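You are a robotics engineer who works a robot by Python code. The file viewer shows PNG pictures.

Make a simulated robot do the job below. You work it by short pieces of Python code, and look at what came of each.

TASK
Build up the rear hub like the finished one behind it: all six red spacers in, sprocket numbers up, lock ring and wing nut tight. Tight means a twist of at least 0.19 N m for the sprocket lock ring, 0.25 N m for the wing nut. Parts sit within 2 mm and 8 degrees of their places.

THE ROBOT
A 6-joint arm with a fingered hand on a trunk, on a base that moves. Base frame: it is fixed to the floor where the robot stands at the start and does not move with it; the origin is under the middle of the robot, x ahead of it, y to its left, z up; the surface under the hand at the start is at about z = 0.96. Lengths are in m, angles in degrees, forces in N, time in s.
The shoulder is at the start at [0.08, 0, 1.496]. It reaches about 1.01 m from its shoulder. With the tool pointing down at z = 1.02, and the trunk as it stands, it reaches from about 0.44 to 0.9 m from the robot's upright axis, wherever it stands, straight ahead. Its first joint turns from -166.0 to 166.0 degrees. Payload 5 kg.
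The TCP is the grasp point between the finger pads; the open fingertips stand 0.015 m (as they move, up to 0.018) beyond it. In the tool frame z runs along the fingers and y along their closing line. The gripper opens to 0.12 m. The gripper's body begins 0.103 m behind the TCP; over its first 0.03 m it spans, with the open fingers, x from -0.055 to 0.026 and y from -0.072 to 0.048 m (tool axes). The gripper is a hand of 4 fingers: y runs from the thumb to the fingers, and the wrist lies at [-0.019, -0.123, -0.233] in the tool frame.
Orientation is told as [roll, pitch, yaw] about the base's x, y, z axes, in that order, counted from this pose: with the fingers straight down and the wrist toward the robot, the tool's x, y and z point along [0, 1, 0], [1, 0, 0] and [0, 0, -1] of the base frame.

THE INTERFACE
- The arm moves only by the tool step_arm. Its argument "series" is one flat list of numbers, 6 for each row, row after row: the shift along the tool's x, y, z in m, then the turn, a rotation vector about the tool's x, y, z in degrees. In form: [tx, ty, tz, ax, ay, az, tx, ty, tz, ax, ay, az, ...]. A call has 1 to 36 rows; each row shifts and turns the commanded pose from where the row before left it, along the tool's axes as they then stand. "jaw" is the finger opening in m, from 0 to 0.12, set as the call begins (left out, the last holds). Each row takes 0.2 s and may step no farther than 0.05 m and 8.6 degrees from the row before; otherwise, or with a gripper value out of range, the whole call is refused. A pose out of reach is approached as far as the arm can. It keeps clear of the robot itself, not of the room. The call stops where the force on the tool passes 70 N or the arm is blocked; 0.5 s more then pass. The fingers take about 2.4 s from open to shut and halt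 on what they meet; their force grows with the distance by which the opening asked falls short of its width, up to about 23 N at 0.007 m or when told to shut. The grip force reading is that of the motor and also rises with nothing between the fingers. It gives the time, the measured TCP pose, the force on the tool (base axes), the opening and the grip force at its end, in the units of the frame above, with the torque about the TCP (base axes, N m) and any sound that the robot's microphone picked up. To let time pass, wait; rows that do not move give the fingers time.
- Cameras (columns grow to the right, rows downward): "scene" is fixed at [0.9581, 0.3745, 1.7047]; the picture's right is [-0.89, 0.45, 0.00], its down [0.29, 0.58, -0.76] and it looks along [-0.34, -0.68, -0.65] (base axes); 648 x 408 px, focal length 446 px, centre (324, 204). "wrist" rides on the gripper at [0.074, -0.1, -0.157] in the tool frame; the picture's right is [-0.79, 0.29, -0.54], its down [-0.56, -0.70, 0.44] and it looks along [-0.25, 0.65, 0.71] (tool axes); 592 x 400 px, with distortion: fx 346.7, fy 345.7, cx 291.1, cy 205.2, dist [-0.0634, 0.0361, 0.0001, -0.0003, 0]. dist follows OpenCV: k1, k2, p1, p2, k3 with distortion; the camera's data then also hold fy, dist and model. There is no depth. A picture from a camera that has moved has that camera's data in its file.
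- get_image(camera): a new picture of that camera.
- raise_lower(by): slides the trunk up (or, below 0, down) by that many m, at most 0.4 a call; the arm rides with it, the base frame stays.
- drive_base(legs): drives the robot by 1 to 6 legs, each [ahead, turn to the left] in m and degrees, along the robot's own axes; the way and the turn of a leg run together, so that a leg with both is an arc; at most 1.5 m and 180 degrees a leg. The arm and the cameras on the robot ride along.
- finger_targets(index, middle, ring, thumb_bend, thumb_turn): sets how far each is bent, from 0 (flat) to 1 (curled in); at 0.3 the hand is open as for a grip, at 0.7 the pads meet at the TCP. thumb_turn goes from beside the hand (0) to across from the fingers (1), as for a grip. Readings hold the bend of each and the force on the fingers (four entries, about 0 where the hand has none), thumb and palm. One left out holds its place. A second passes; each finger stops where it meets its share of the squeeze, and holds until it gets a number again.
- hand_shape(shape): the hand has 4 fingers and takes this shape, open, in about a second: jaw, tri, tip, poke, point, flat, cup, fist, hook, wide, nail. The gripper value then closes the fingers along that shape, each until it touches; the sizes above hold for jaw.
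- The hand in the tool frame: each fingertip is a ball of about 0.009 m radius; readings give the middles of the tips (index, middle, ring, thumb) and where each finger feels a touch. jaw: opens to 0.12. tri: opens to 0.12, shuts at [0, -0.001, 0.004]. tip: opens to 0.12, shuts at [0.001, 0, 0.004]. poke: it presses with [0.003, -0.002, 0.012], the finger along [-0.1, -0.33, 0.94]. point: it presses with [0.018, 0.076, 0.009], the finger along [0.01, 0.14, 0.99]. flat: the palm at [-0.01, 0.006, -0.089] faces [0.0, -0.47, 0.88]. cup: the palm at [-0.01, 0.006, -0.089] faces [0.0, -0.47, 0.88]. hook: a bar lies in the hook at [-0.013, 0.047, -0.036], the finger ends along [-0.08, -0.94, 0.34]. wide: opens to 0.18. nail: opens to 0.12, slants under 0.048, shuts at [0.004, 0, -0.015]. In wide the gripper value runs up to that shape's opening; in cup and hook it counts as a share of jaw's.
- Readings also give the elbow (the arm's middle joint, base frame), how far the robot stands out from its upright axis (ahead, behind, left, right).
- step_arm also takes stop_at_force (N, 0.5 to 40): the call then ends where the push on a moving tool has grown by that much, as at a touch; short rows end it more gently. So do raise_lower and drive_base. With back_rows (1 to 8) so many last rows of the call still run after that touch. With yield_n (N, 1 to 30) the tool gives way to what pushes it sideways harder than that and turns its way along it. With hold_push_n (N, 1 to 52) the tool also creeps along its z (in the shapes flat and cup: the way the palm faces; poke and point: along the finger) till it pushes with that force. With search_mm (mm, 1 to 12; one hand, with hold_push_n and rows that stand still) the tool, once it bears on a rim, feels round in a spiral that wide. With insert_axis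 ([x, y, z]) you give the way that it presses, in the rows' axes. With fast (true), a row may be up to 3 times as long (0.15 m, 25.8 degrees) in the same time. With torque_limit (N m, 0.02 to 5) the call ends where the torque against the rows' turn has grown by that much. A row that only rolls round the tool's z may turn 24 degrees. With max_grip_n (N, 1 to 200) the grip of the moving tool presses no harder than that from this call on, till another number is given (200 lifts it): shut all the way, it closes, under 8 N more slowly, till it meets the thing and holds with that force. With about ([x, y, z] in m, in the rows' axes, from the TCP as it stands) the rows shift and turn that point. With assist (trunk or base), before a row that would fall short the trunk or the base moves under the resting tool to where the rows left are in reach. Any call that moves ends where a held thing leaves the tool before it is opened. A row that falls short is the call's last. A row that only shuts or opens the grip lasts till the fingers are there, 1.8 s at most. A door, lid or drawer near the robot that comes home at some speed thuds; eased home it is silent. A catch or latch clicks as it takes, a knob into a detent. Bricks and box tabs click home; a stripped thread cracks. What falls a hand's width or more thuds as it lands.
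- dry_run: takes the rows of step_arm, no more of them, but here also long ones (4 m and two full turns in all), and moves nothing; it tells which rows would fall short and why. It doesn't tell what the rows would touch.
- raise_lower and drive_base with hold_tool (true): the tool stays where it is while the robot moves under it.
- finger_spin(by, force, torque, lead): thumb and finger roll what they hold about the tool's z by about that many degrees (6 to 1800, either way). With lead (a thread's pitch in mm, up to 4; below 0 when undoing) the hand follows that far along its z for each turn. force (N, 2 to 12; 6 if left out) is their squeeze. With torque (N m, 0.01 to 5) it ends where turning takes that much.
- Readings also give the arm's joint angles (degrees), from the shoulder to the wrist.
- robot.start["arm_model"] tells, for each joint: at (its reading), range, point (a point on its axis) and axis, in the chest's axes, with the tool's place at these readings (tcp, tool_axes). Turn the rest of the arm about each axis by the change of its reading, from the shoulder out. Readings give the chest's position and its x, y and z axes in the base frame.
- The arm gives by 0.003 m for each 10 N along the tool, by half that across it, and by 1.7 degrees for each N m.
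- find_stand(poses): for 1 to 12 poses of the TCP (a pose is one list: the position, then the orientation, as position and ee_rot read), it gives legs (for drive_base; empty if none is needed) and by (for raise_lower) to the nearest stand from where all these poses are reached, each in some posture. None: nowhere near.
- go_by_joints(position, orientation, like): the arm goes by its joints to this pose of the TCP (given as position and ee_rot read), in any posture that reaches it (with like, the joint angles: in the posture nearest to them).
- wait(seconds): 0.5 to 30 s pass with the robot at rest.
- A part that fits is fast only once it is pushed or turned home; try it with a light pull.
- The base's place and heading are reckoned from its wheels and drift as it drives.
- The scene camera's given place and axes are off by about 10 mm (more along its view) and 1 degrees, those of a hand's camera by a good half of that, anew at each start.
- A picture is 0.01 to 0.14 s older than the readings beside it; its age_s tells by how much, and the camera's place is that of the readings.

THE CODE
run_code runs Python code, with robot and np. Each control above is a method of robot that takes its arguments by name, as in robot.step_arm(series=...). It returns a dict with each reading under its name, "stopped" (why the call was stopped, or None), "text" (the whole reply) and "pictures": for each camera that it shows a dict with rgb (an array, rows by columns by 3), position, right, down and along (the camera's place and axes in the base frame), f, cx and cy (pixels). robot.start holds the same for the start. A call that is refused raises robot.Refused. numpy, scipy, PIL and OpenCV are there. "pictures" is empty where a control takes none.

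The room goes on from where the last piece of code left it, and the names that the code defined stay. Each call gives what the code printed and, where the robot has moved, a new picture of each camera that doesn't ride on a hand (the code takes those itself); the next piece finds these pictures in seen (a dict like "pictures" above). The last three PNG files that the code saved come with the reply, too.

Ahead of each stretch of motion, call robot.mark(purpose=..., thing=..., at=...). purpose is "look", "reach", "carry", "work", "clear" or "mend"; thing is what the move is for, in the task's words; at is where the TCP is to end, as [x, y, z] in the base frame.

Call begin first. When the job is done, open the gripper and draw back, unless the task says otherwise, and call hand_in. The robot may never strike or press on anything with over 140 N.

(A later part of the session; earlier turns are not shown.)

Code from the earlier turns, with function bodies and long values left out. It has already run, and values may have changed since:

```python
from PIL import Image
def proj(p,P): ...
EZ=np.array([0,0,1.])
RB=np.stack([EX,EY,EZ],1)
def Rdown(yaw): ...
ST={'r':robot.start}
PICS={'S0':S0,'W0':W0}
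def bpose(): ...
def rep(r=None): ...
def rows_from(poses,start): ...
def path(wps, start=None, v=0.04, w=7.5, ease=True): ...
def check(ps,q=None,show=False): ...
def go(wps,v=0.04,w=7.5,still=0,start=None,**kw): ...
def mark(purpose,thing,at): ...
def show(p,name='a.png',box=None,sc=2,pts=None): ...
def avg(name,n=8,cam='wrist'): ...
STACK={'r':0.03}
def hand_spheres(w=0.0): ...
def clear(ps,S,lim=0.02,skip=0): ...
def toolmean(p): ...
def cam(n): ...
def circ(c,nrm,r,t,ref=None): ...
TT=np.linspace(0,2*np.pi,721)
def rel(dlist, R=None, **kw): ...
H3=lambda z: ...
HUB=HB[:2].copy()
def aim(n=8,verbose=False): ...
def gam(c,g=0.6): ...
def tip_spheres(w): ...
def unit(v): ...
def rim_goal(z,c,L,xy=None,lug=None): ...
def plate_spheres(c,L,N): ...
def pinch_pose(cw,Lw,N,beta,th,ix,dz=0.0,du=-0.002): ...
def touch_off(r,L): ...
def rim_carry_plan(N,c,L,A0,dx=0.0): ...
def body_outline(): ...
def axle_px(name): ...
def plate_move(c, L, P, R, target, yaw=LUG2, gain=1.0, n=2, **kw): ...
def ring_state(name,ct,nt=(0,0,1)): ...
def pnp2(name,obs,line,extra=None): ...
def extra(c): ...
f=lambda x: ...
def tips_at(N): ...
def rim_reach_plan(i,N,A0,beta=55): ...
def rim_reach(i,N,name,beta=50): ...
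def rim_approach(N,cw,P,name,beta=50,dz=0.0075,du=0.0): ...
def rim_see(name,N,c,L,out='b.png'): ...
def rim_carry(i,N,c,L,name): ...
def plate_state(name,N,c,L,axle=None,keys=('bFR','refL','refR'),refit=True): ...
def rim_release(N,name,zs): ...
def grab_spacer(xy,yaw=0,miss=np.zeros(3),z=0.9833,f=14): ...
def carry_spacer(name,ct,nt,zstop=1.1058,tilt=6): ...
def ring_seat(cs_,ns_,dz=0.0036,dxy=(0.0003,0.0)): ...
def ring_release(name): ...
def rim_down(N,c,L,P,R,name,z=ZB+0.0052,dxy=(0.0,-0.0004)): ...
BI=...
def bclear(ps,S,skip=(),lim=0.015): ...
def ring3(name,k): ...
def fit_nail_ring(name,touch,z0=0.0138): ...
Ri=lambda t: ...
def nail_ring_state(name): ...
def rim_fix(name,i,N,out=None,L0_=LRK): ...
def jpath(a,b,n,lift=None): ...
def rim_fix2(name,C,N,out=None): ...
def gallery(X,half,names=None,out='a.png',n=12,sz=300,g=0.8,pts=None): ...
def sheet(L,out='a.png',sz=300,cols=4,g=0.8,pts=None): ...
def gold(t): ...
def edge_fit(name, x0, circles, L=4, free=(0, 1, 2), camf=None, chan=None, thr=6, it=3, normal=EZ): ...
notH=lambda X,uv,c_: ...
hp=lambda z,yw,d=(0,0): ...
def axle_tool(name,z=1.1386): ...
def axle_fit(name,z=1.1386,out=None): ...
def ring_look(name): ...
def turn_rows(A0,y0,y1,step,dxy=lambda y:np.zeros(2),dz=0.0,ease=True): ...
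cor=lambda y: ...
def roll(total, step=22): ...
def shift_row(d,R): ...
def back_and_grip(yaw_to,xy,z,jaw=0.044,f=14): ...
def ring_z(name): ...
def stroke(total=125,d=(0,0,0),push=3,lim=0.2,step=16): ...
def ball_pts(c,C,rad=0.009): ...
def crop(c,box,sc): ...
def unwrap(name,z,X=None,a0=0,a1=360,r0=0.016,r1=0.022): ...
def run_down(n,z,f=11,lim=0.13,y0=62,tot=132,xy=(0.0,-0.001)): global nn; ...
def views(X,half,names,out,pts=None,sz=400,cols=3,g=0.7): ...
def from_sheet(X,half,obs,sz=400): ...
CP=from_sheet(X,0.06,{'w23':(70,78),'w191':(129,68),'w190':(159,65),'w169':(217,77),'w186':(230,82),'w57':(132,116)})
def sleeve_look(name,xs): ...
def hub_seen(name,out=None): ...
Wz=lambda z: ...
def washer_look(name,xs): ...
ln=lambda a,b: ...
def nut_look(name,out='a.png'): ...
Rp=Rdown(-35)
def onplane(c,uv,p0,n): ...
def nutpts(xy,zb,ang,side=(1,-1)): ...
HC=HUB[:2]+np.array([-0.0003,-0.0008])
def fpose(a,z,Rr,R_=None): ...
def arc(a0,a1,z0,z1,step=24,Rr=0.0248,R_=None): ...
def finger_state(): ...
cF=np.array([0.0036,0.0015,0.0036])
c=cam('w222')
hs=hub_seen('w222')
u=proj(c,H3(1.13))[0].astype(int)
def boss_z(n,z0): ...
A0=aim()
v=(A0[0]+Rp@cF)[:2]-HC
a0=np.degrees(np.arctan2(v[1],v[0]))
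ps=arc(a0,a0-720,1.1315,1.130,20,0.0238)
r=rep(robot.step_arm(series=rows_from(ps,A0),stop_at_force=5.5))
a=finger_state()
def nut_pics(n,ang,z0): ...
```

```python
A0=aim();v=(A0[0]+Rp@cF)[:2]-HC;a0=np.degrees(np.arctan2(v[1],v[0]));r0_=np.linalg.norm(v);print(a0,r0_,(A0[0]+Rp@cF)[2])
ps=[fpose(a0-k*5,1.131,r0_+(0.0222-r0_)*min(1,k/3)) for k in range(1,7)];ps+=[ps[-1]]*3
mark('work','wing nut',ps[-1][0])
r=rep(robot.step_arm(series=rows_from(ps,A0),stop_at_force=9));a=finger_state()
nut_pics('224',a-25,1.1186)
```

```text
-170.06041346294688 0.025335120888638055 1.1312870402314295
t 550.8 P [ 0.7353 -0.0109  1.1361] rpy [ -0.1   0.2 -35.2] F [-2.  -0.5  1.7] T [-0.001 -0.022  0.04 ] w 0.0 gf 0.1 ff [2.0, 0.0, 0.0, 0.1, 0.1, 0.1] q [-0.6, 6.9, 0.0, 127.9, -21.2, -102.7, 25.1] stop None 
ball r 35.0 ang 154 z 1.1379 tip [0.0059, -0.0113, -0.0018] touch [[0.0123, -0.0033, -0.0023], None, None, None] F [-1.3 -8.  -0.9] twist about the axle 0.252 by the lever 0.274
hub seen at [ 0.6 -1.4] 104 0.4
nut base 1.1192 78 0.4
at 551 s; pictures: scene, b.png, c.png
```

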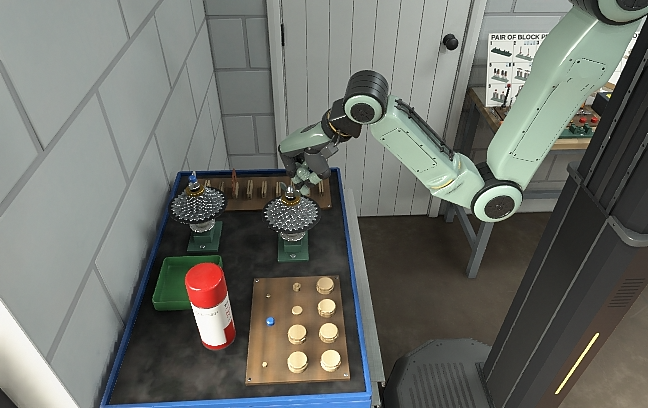

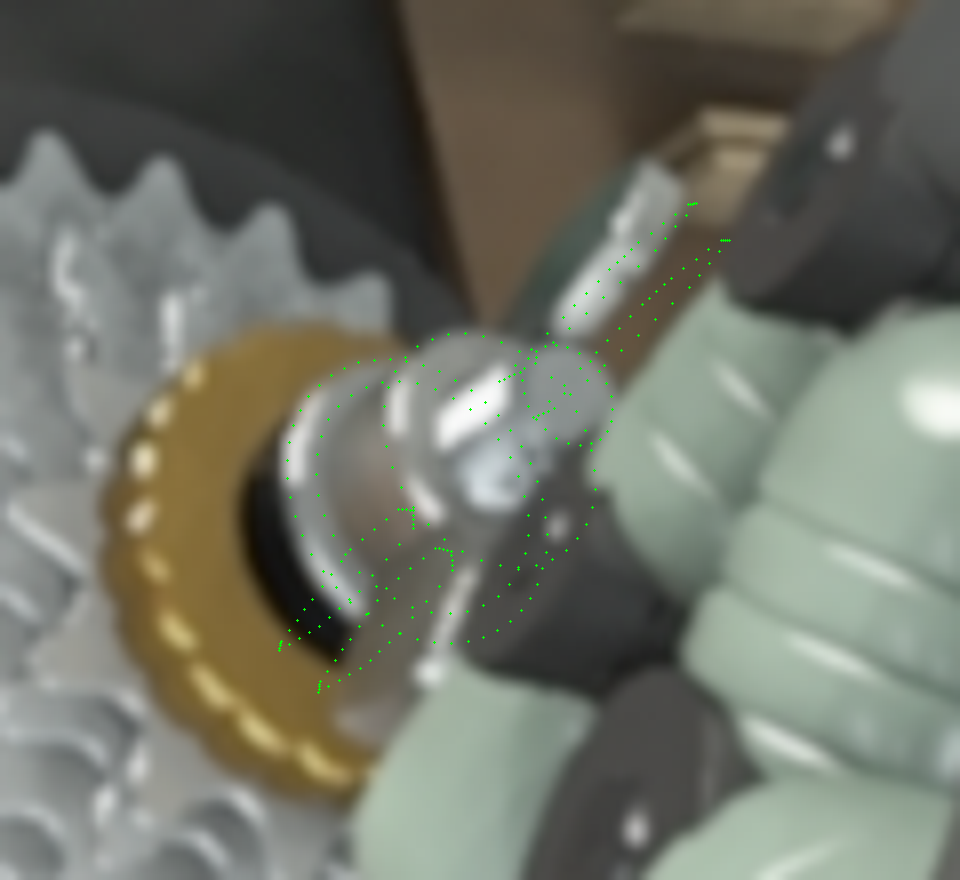

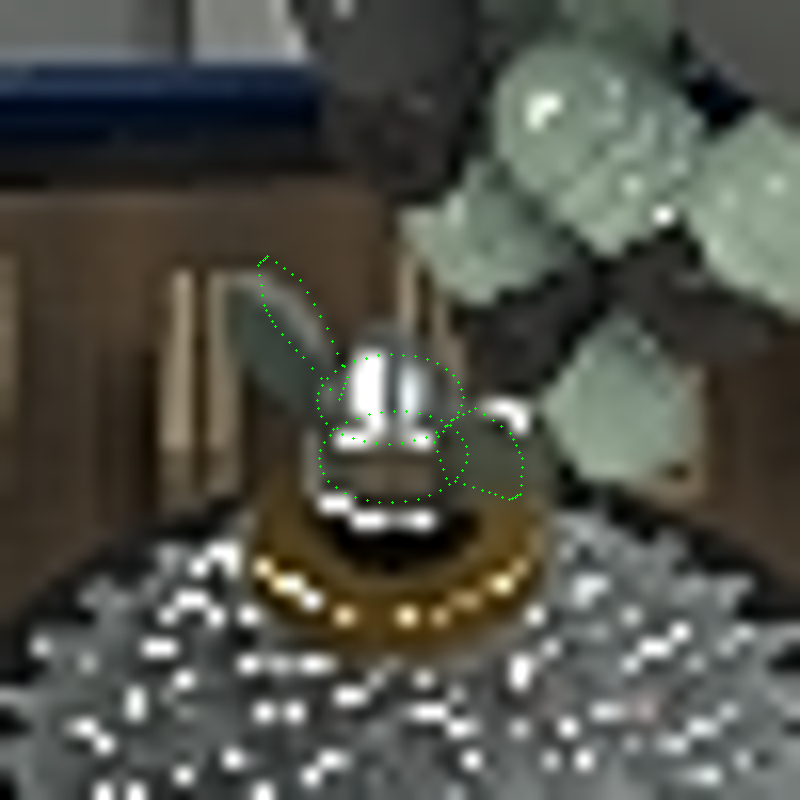

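```python
A0=aim();o=np.array([np.cos(np.radians(160)),np.sin(np.radians(160)),0]);Rt=Rdown(8)
wps=[(A0[0]+o*0.004+[0,0,0.008],A0[1]),(A0[0]+o*0.002+[0,0,0.022],Rdown(-28)),(np.r_[HC+[-0.008,0],1.166],Rdown(-10)),(np.r_[HC,1.166],Rt)]
mark('reach','wing nut',np.r_[HC,1.132])
go(wps,v=0.014,w=7.5,start=A0)
r=rep(robot.hand_shape(shape='tip'));print(r['fingertips'])
nut_pics('225',143,1.1188)
```

```text
rows 8 margin [150.  73.  16. 143.  10. 147.] err 0.0 maxstep [3. 1. 2. 6. 1. 6.] end [  14.   13.  126.   13. -104.  -15.]
t 553.0 P [ 0.7623 -0.0156  1.166 ] rpy [ 0.  -0.1  8.1] F [-0.2 -0.6  0.2] T [0.014 0.017 0.   ] w 0.0 gf 0.1 ff [0.0, 0.1, 0.1, 0.0, 0.0, 0.1] q [13.8, 13.1, 0.0, 125.7, 13.3, -103.4, -14.6] stop None 
t 553.9 P [ 0.761  -0.014   1.1665] rpy [-0.1 -0.2  7.9] F [-0.5 -0.2 -0.7] T [-0.001 -0.022 -0.01 ] w 0.113 gf 0.0 ff [0.1, 0.0, 0.0, 0.0, 0.0, 0.0] q [13.8, 13.2, 0.0, 125.7, 13.3, -103.5, -14.5] stop None 
[[0.0003, 0.0672, 0.004], [-0.011, -0.0037, -0.0549], [-0.0337, -0.0096, -0.0652], [0.0002, -0.0663, 0.0027]]
hub seen at [0.4 0.1] 117 0.51
nut base 1.1198 88 0.64
at 554 s; pictures: scene, b.png, c.png
```

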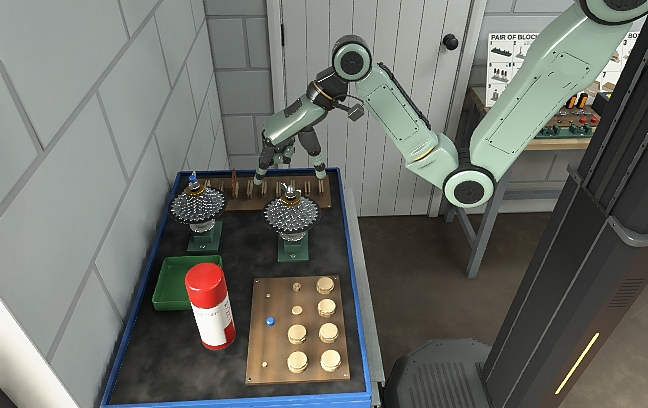

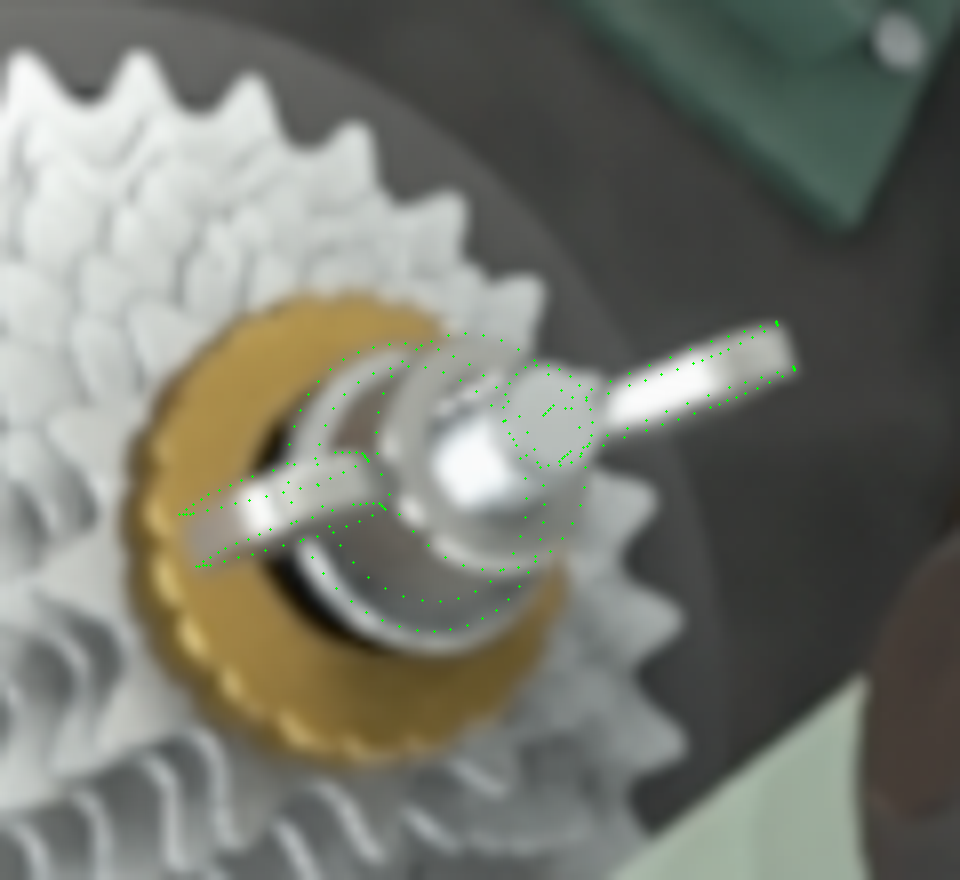

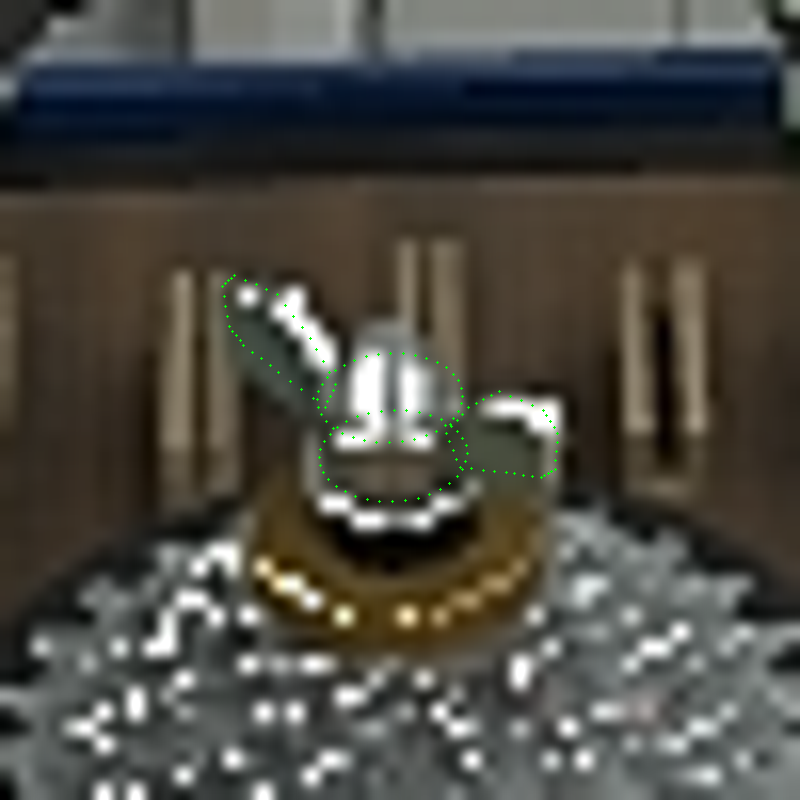

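```python
A0=aim();Rt=Rdown(5);Pt=np.r_[hs[:2]*0+HUB[:2]+[0.0002,-0.0002],1.1315]-Rt@np.array([0.0015,0,0])
ps=path([(Pt,Rt)],A0,0.006)
r=rep(robot.step_arm(series=rows_from(ps,A0),jaw=0.034,max_grip_n=24,stop_at_force=6));print(r['fingertips'])
avg('w226',6);h=hub_seen('w226');P,R=toolmean(PICS['w226']);print('axle in tool',R.T@(np.r_[h[:2],1.128]-P)*1000,aim()[0]-P)
c=cam('w226');u=proj(c,H3(1.13))[0].astype(int);show(gam(c,0.8),'a.png',(u[0]-70,u[1]-65,u[0]+70,u[1]+65),7)
```

```text
t 556.0 P [ 0.762  -0.0168  1.1311] rpy [0.  0.1 5.2] F [ 0.3 -0.4  0.8] T [-0.023 -0.021  0.02 ] w 0.0384 gf 0.0 ff [0.0, 0.0, 0.0, 0.0, 0.0, 0.0] q [13.3, 9.7, 0.0, 123.2, 11.2, -97.4, -13.5] stop None 
[[0.0011, 0.0257, 0.0033], [-0.0108, -0.0042, -0.0565], [-0.0332, -0.0082, -0.0648], [0.0003, -0.0287, 0.003]]
hub seen at [ 0.4 -1.3] 93 0.4
axle in tool [ 1.7392 -0.1149  2.9255] [0.0001 0.0012 0.0002]
at 556 s; pictures: scene, a.png
```

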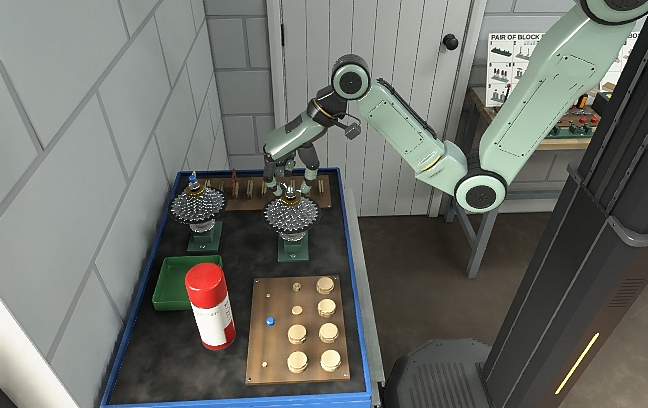

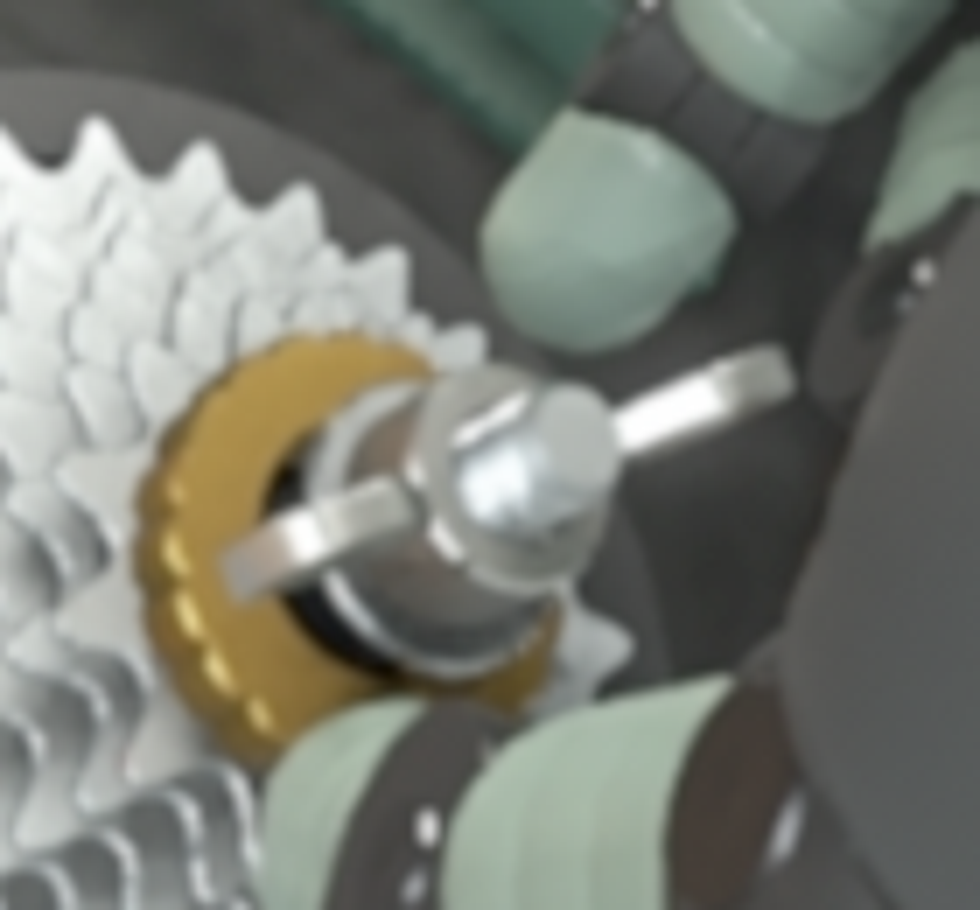

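```python
mark('work','wing nut',Pt)
r=rep(robot.step_arm(series=[0.]*30,jaw=0.0,max_grip_n=24));print(r.get('touch'),r['fingertips'])
T0=np.mean([(RB.T@np.array(ST['r']['ft_torque']))[2]])
r=rep(robot.step_arm(series=[0.,0.,0.,0.,0.,3.]*16,about=[0.0012,0.,0.],torque_limit=0.38));print(r.get('touch'),r['fingertips'])
r=rep(robot.wait(seconds=0.5));print(r.get('touch'),r['fingertips'])
avg('w227',6);c=cam('w227');u=proj(c,H3(1.13))[0].astype(int);show(gam(c,0.8),'a.png',(u[0]-70,u[1]-65,u[0]+70,u[1]+65),7,pts=nutpts(hub_seen('w227'),1.1188,143))
```

```text
t 558.3 P [ 0.7612 -0.0179  1.1314] rpy [0.  0.1 5.2] F [-3.1 -1.9 -0.3] T [-0.009 -0.004  0.01 ] w 0.0194 gf 22.7 ff [17.5, 0.1, 0.0, 0.0, 20.1, 0.0] q [13.4, 9.6, 0.0, 123.3, 11.1, -97.4, -13.5] stop None 
[[0.0031, 0.0113, 0.0032], None, None, [0.0022, -0.008, 0.0033]] [[0.0015, 0.0162, 0.0039], [-0.012, -0.0036, -0.0682], [-0.0332, -0.0061, -0.0768], [-0.0002, -0.0147, 0.0033]]
t 563.0 P [ 0.7608 -0.015   1.1319] rpy [  0.3   0.  -42.6] F [-2.   0.5 -0.4] T [ 0.036 -0.006  0.35 ] w 0.0175 gf 22.8 ff [22.9, 0.0, 0.1, 0.1, 24.5, 0.0] q [-1.9, 10.2, 0.0, 122.4, -25.5, -102.9, 32.2] stop None 
[[-0.0007, 0.0125, 0.0028], None, None, [0.0012, -0.0087, 0.0022]] [[0.0012, 0.0153, 0.003], [-0.0118, -0.0026, -0.0698], [-0.0336, -0.0044, -0.0768], [-0.0022, -0.0154, 0.0024]]
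t 563.5 P [ 0.7607 -0.0151  1.1319] rpy [  0.3   0.  -42.6] F [-2.5  0.5 -0.1] T [0.009 0.004 0.32 ] w 0.0175 gf 23.0 ff [22.8, 0.0, 0.0, 0.1, 24.4, 0.1] q [-1.9, 10.2, 0.0, 122.3, -25.5, -102.9, 32.2] stop None 
[[-0.0014, 0.0127, 0.0032], None, None, [0.0008, -0.0103, 0.0039]] [[0.0012, 0.0153, 0.003], [-0.0118, -0.0026, -0.0698], [-0.0336, -0.0044, -0.0768], [-0.0022, -0.0154, 0.0024]]
hub seen at [ 0.5 -2.4] 76 0.29
at 563 s; pictures: scene, a.png
```

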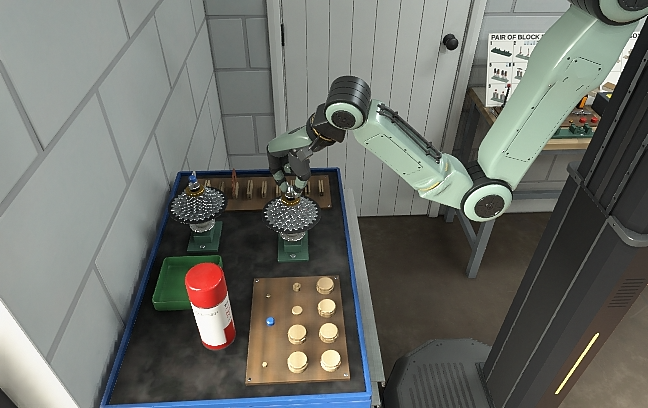

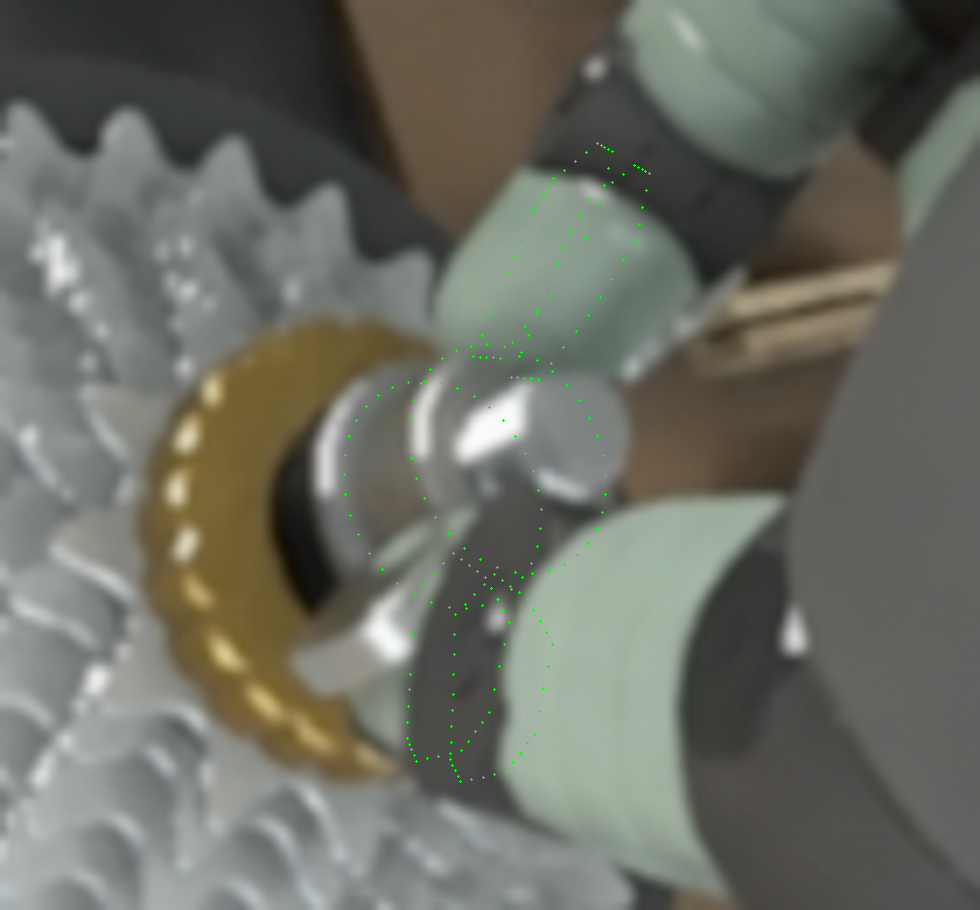

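```python
r=rep(robot.step_arm(series=[0.,0.,0.,0.,0.,2.5]*3+[0.]*12,about=[0.0008,0.,0.],torque_limit=0.1));print(r.get('touch'),r['fingertips'])
r=rep(robot.wait(seconds=0.5))
avg('w228',6);c=cam('w228');u=proj(c,H3(1.13))[0].astype(int);show(gam(c,0.8),'a.png',(u[0]-70,u[1]-65,u[0]+70,u[1]+65),7,pts=nutpts(hub_seen('w228'),1.1188,108))
# the cap: where it is, and which wrist angles are clear
for y in (-70,-55,-40,-25,-10,5,20):
    G=(np.r_[CP[:2],0.9833],Rdown(y));print(y,end=' ');clear([G],tip_spheres(0.03),0.03);bclear([G],tip_spheres(0.03),('cap',))
```

```text
t 564.6 P [ 0.7605 -0.0154  1.1318] rpy [  0.1   0.1 -50.2] F [-2.4  1.5 -0.5] T [ 0.048 -0.034  0.33 ] w 0.0174 gf 22.8 ff [22.9, 0.0, 0.0, 0.1, 25.7, 0.0] q [-3.7, 11.6, 0.0, 120.5, -30.2, -105.8, 38.6] stop None 
[[-0.0004, 0.0118, 0.0035], None, None, [0.0018, -0.0099, 0.0033]] [[0.0012, 0.0153, 0.003], [-0.0118, -0.0026, -0.0698], [-0.0336, -0.0044, -0.0768], [-0.001, -0.0144, 0.0036]]
t 565.1 P [ 0.7605 -0.0154  1.1318] rpy [  0.1   0.1 -50.2] F [-2.9  0.6  0.4] T [-0.013  0.005  0.34 ] w 0.0174 gf 23.0 ff [23.1, 0.0, 0.1, 0.0, 25.5, 0.1] q [-3.7, 11.6, 0.0, 120.4, -30.2, -105.8, 38.7] stop None 
hub seen at [ 0.  -1.7] 69 0.22
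-70 clear {'table': (0.0018, 0), 'board': (-0.0202, 0)}
{'wingA': (2.7, 0)}
-55 clear {'table': (0.0018, 0), 'board': (-0.0202, 0)}
{'wingA': (8.7, 0), 'p5': (11.5, 0)}
-40 clear {'table': (0.0018, 0), 'can': (0.0269, 0), 'board': (-0.0202, 0)}
{'wingA': (14.6, 0), 'p5': (8.8, 0)}
-25 clear {'table': (0.0018, 0), 'can': (0.0164, 0), 'board': (-0.0202, 0)}
{'p5': (8.5, 0)}
-10 clear {'table': (0.0018, 0), 'can': (0.0087, 0), 'board': (-0.0202, 0)}
{'p5': (10.8, 0)}
5 clear {'table': (0.0018, 0), 'can': (0.0063, 0), 'board': (-0.0202, 0)}
{}
20 clear {'table': (0.0018, 0), 'can': (0.01, 0), 'board': (-0.0202, 0)}
{}
at 565 s; pictures: scene, a.png
```

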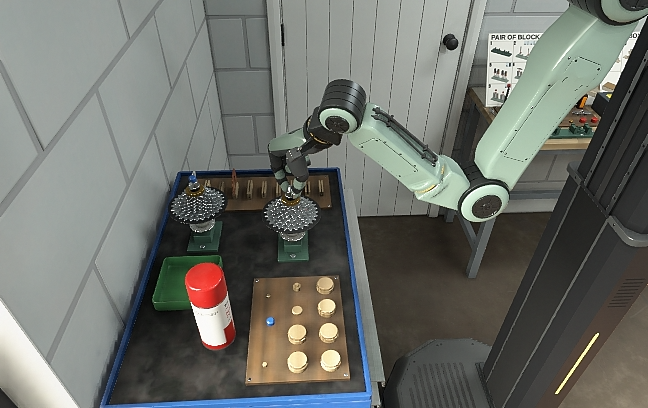

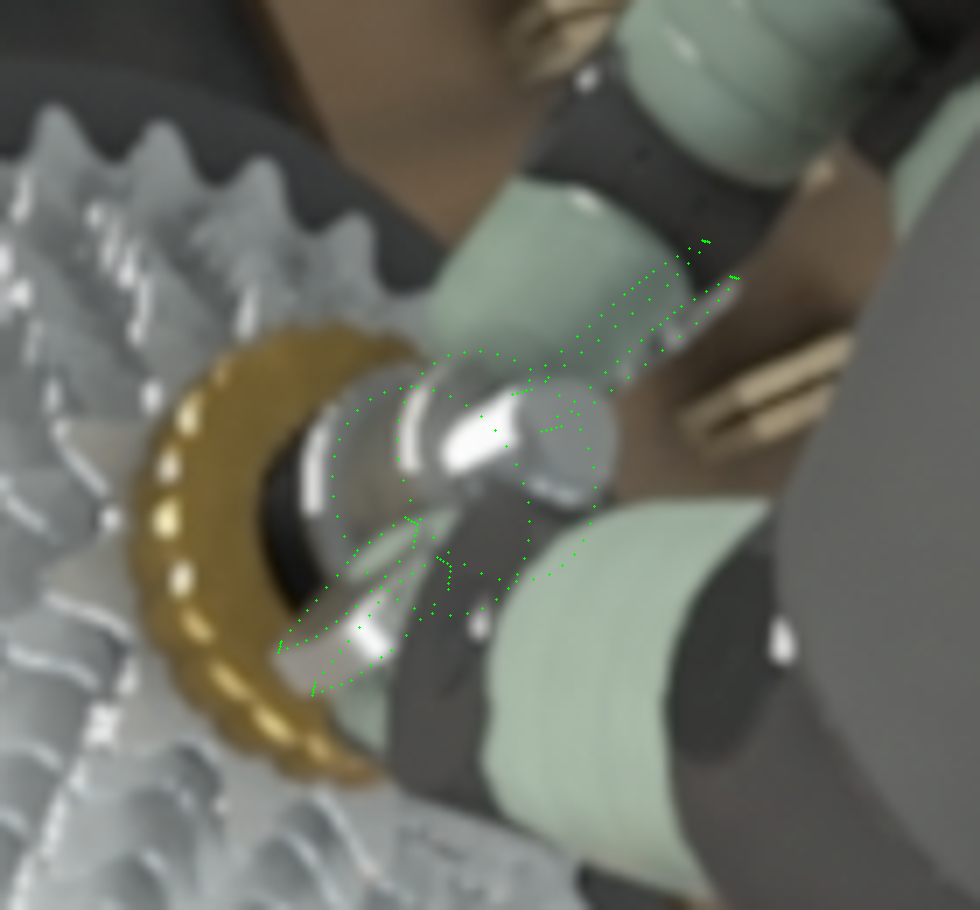

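```python
ims=[]
for n in ('w211','w212','w213'):
    c=cam(n);u=proj(c,CP)[0].astype(int)
    show(gam(c,0.8),'t.png',(u[0]-30,u[1]-28,u[0]+26,u[1]+28),10,pts=np.r_[circ(np.r_[CP[:2],0.9685],EZ,0.0075,TT[::20]),circ(np.r_[CP[:2],0.9785],EZ,0.0075,TT[::20])]);ims.append(np.array(Image.open('t.png')))
Image.fromarray(np.hstack(ims)).save('a.png')
c=cam('w220');show(gam(c,0.8),'b.png',(220,40,295,105),13)
u=proj(cam('S219'),CP)[0].astype(int);show(cam('S219'),'c.png',(u[0]-15,u[1]-15,u[0]+15,u[1]+15),24,pts=np.r_[circ(np.r_[CP[:2],0.9685],EZ,0.0075,TT[::20]),circ(np.r_[CP[:2],0.9785],EZ,0.0075,TT[::20])])
```

```text
at 565 s; pictures: a.png, b.png, c.png
```

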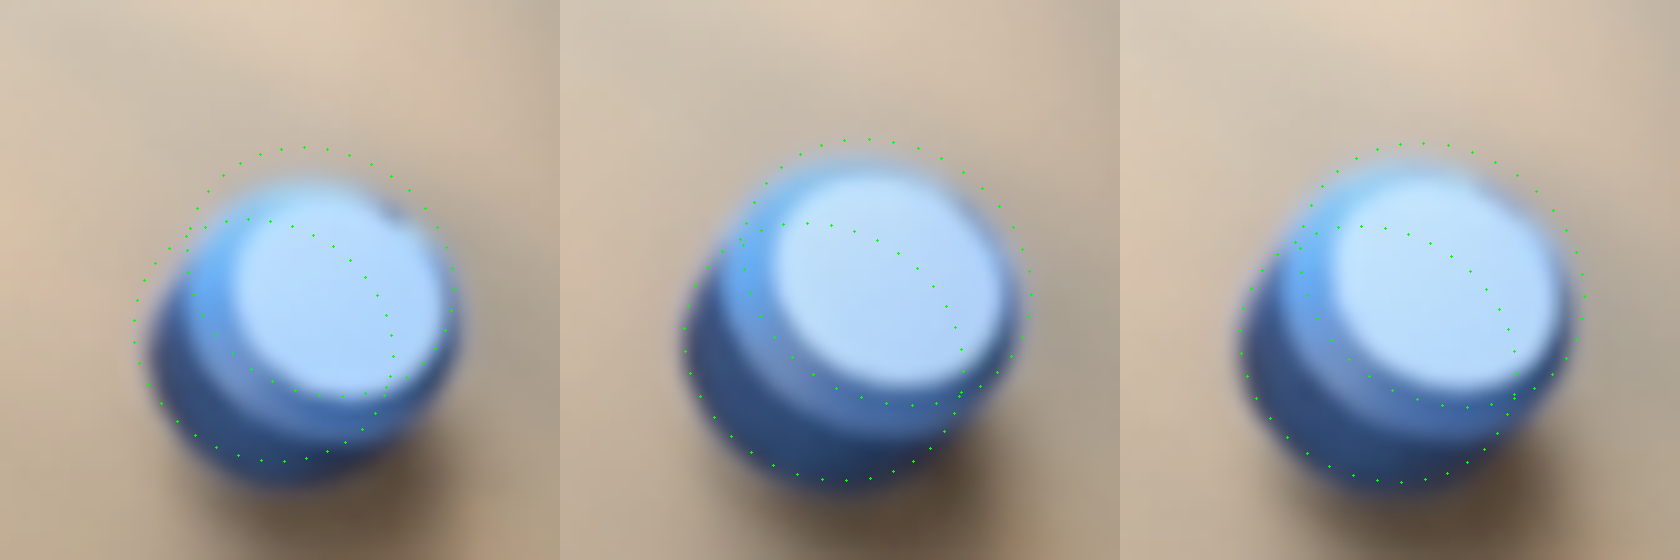

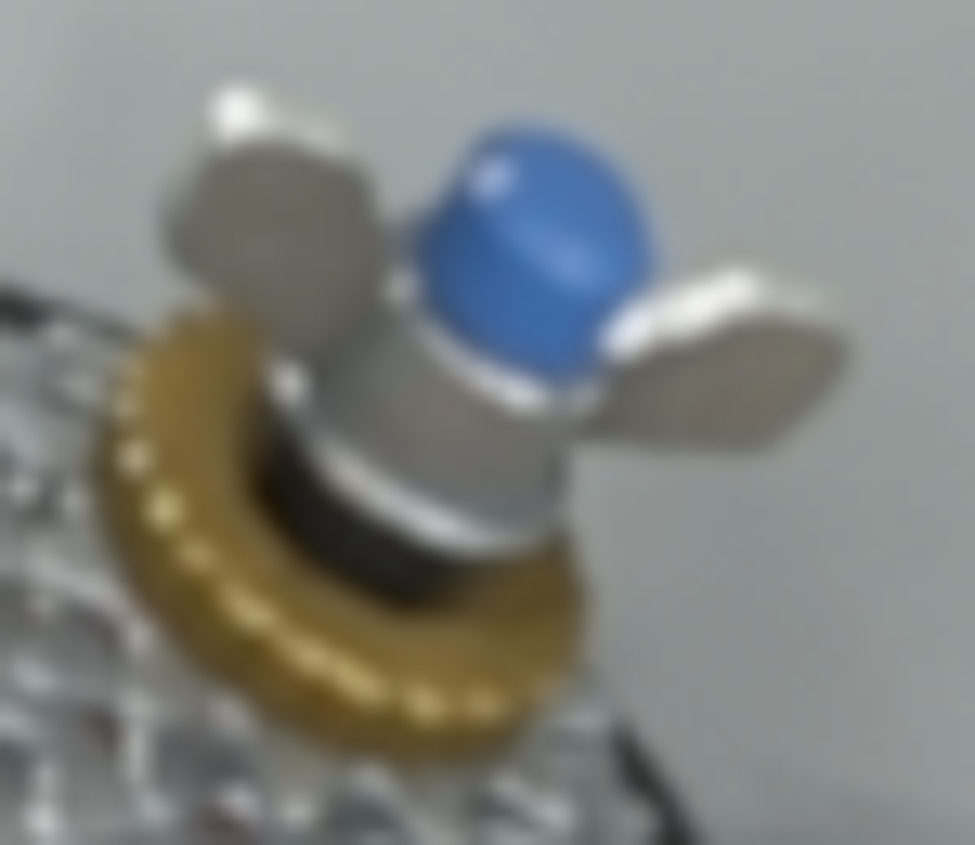

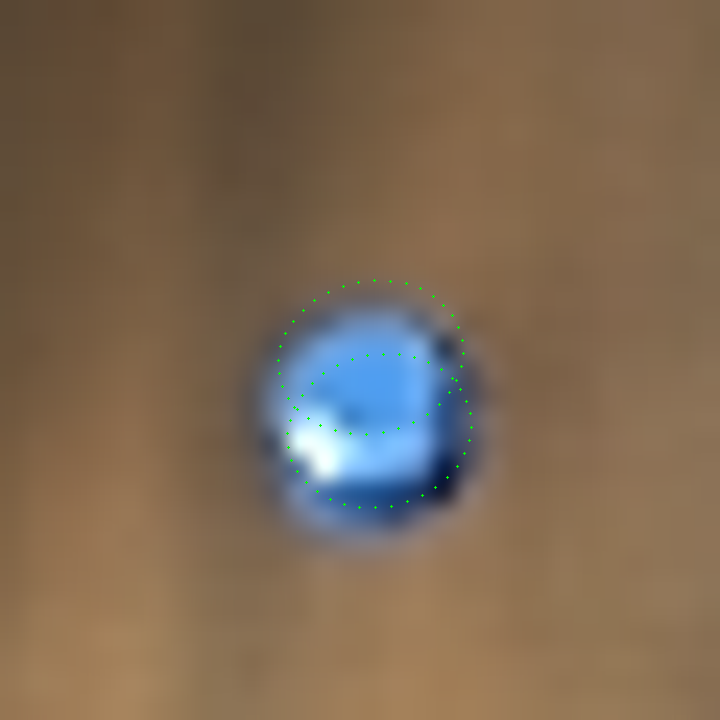

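```python
CAPC=[(0,0.0075,None),(0.0065,0.0075,None),(0.0095,0.006,None)]
for n in ('w211','w212','w213'):
    print(edge_fit(n,np.r_[CP[:2],0.978],[(0,0.0059,None)],L=4,free=(0,1)))
CP2=edge_fit('w212',np.r_[CP[:2],0.978],[(0,0.0059,None)],L=4,free=(0,1))[0]
BI['cap']=(CP2[0],CP2[1],0.008,0.978)
for k in ('wing','wingA','wingB'): BI.pop(k)
STACK['discs']+=[(0.028,1.138)]
A0=aim();Rc=Rdown(-55)
mark('clear','wing nut',H3(1.166))
ps=[A0,A0]+path([(A0[0]+[0,0,0.018],A0[1]),(np.r_[A0[0][:2]+[0.002,0.006],1.166],Rdown(-50))],A0,0.012);check(ps)
r=rep(robot.step_arm(series=rows_from(ps,A0),jaw=0.036))
nut_pics('229',108,1.1186)
Gc=np.r_[CP2[:2],0.9833]-Rc@np.array([0,0.0025,0])
A1=aim();wps=[((0.770,0.045,1.166),Rdown(-51)),((0.790,0.150,1.105),Rdown(-54)),(Gc+[-0.002,-0.006,0.052],Rc),(Gc+[0,0,0.016],Rc)]
ps=path(wps,A1,0.035);check(ps)
for w_ in (0.12,0.03): clear(ps,hand_spheres(w_),0.03);bclear(ps,hand_spheres(w_))
clear([(Gc,Rc)],hand_spheres(0.028),0.03);bclear([(Gc,Rc)],hand_spheres(0.028))
```

```text
(array([0.8039, 0.2006, 0.978 ]), 90, np.float64(0.02612140356556325))
(array([0.8042, 0.2019, 0.978 ]), 90, np.float64(0.009663174398583664))
(array([0.8042, 0.2018, 0.978 ]), 90, np.float64(0.0081863423171843))
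rows 6 margin [160.  78.  24. 132.   4. 133.] err 0.0 maxstep [0. 1. 1. 0. 2. 1.] end [  -4.   15.  123.  -32. -111.   36.]
t 568.6 P [ 0.7627 -0.01    1.1661] rpy [  0.4  -0.1 -49.9] F [-0.3 -0.1  0.6] T [-0.024  0.055  0.02 ] w 0.0383 gf 0.0 ff [0.0, 0.0, 0.1, 0.0, 0.0, 0.0] q [-4.3, 15.1, 0.0, 122.8, -31.3, -110.8, 35.9] stop None 
hub seen at [-1.2 -0.8] 90 0.51
nut base 1.1205 86 0.78
rows 10 margin [135.  82.  25. 125.   1.  95.] err 0.0 maxstep [4. 1. 6. 2. 4. 6.] end [-29.  20.  85. -37. -98.  77.]
clear {'table': (0.0178, 9), 'hub': (0.0191, 1), 'board': (-0.0042, 9)}
{'p6': (9.5, 9), 'p5': (5.8, 9)}
clear {'table': (0.0178, 9), 'hub': (0.0133, 0), 'board': (-0.0042, 9)}
{'cap': (14.2, 9), 'p5': (14.0, 9)}
clear {'table': (0.0018, 0), 'board': (-0.0202, 0)}
{'cap': (5.8, 0), 'p5': (10.2, 0)}
at 569 s; pictures: scene, b.png, c.png
```

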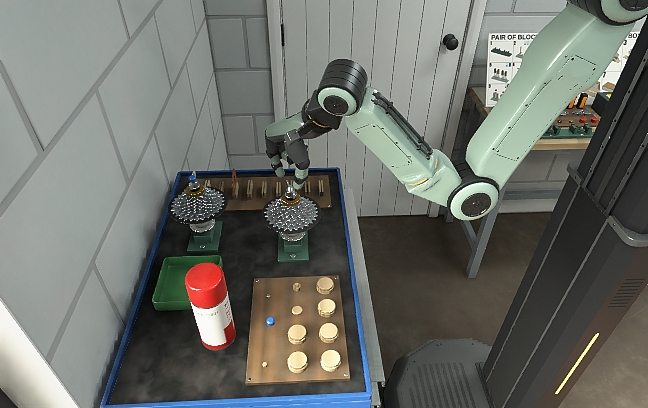

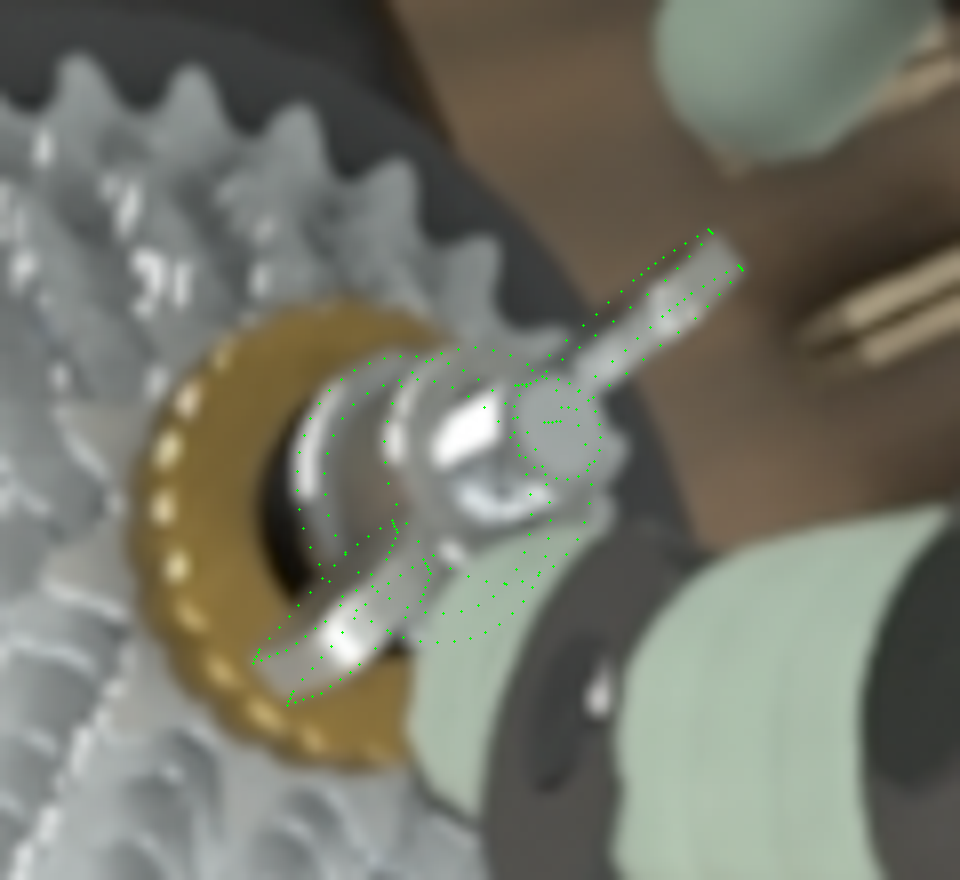

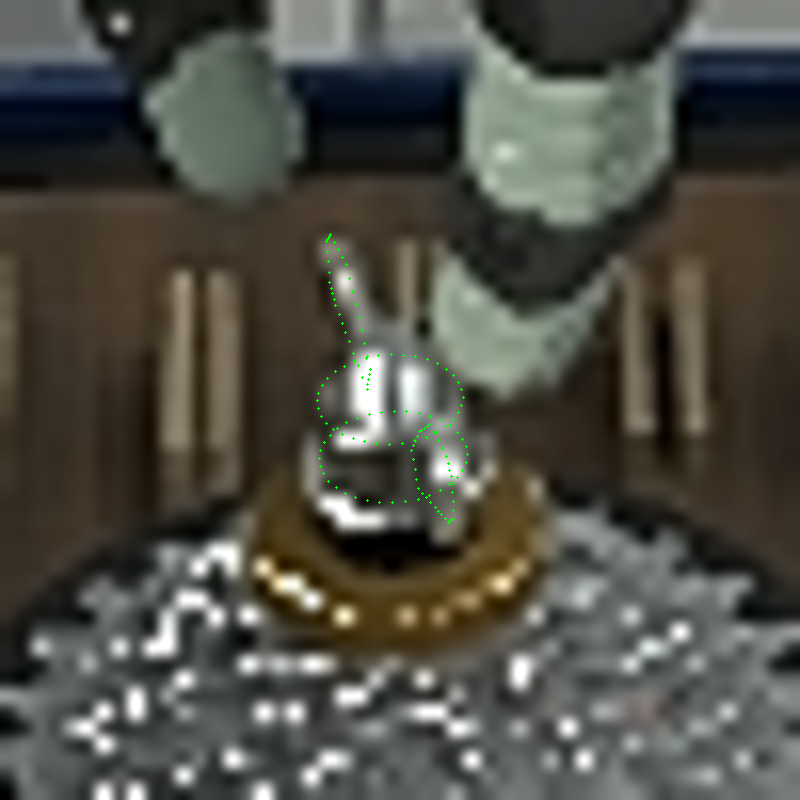

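```python
Rc=Rdown(-50);Gc=np.r_[CP2[:2],0.9833]-Rc@np.array([0,0.0025,0])
mark('reach','blue cap',Gc)
rep(robot.hand_shape(shape='tri'))
A1=aim();wps=[((0.770,0.045,1.163),Rdown(-47)),((0.788,0.150,1.10),Rdown(-48)),(Gc+[-0.002,-0.006,0.052],Rc),(Gc+[0,0,0.016],Rc)]
ps=path(wps,A1,0.035);print(check(ps));clear(ps,hand_spheres(0.08),0.04);clear([(Gc,Rc)],hand_spheres(0.028),0.04)
go(wps,v=0.035,start=A1,jaw=0.026,max_grip_n=8)
def cap_look(n,z=0.978,x0=None):
    avg(n,6);c=cam(n);x,k,m=edge_fit(n,np.r_[CP2[:2],z] if x0 is None else x0,[(0,0.0059,None)],L=5,free=(0,1));P,R=toolmean(PICS[n])
    print('cap',x.round(4),k,round(m,2),'in tool',(R.T@(x-P)*1000).round(1),'aim-P',((aim()[0]-P)*1000).round(1))
    u=proj(c,x)[0].astype(int);show(gam(c,0.8),'a.png',(u[0]-60,u[1]-55,u[0]+60,u[1]+50),8,pts=np.r_[circ(x,EZ,0.0059,TT[::20]),circ(x-[0,0,0.0095],EZ,0.0075,TT[::20])]);return x,P,R
x,P,R=cap_look('w230')
```

```text
t 569.5 P [ 0.7631 -0.0097  1.1658] rpy [  0.4   0.  -49.9] F [-0.4  0.2 -0.8] T [-0.018 -0.008  0.01 ] w 0.1122 gf 0.1 ff [0.0, 0.1, 0.0, 0.0, 0.1, 0.0] q [-4.3, 15.1, 0.0, 122.8, -31.3, -110.8, 35.9] stop None 
rows 10 margin [135.  82.  25. 127.   4. 100.] err 0.0 maxstep [4. 1. 6. 2. 4. 5.] end [-29.  18.  87. -36. -96.  72.]
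True
clear {'table': (0.0178, 9), 'can': (0.0313, 9), 'hub': (0.0133, 1), 'board': (-0.0042, 9)}
clear {'table': (0.0018, 0), 'can': (0.0313, 0), 'board': (-0.0202, 0)}
rows 10 margin [135.  82.  25. 127.   4. 100.] err 0.0 maxstep [4. 1. 6. 2. 4. 5.] end [-29.  18.  87. -36. -96.  72.]
t 573.9 P [0.8004 0.2036 0.9965] rpy [ -0.   -0.2 -49.7] F [0.2 1.3 0. ] T [ 0.021 -0.023  0.01 ] w 0.0255 gf 0.0 ff [0.0, 0.0, 0.0, 0.1, 0.1, 0.0] q [-29.2, 17.9, 0.0, 86.8, -36.6, -95.1, 72.4] stop None 
cap [0.8037 0.2017 0.978 ] 83 0.28 in tool [ 1.3  2.4 18.8] aim-P [0.5 2.1 1.9]
at 574 s; pictures: scene, a.png
```

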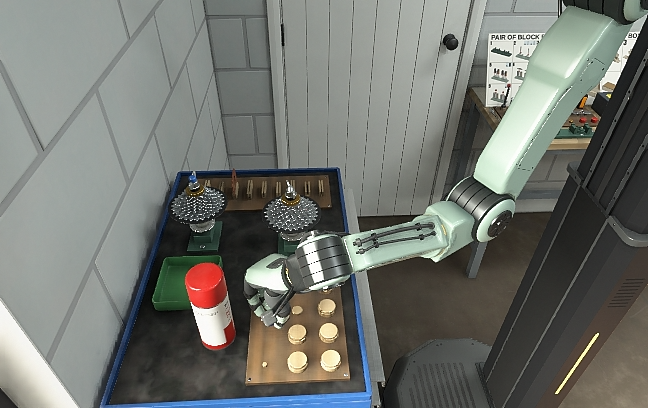

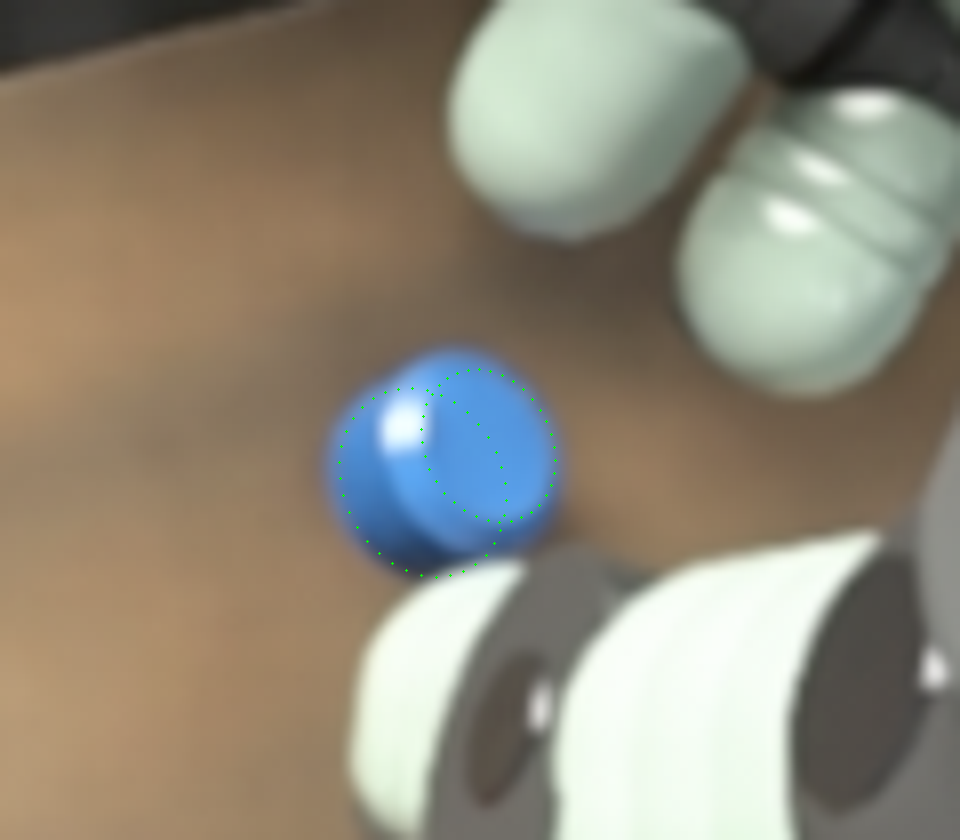

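```python
A0=aim();d=R@np.array([0.0003,0.0008,0]);d[2]=0
r=rel([d+[0,0,-0.007],(0,0,-0.005),(0,0,-0.003),(0,0,-0.002),(0,0,-0.001),(0,0,0)],A0[1],stop_at_force=2.0);print(r.get('touch'))
x,P,R=cap_look('w231')
```

```text
t 575.3 P [0.8017 0.2032 0.9832] rpy [  0.1  -0.2 -49.7] F [-0.3 -0.5  0.2] T [0.018 0.008 0.03 ] w 0.0252 gf 0.0 ff [0.1, 0.0, 0.0, 0.0, 0.1, 0.0] q [-29.1, 17.8, 0.0, 84.8, -36.4, -93.3, 73.7] stop stopped in row 4: the force on the tool changed by as much as was asked; the commanded pose now lies on the row's line, as far along as the tool got 
None
cap [0.8031 0.2012 0.978 ] 83 0.12 in tool [0.  1.7 5.5] aim-P [0.1 1.8 1.2]
at 575 s; pictures: scene, a.png
```

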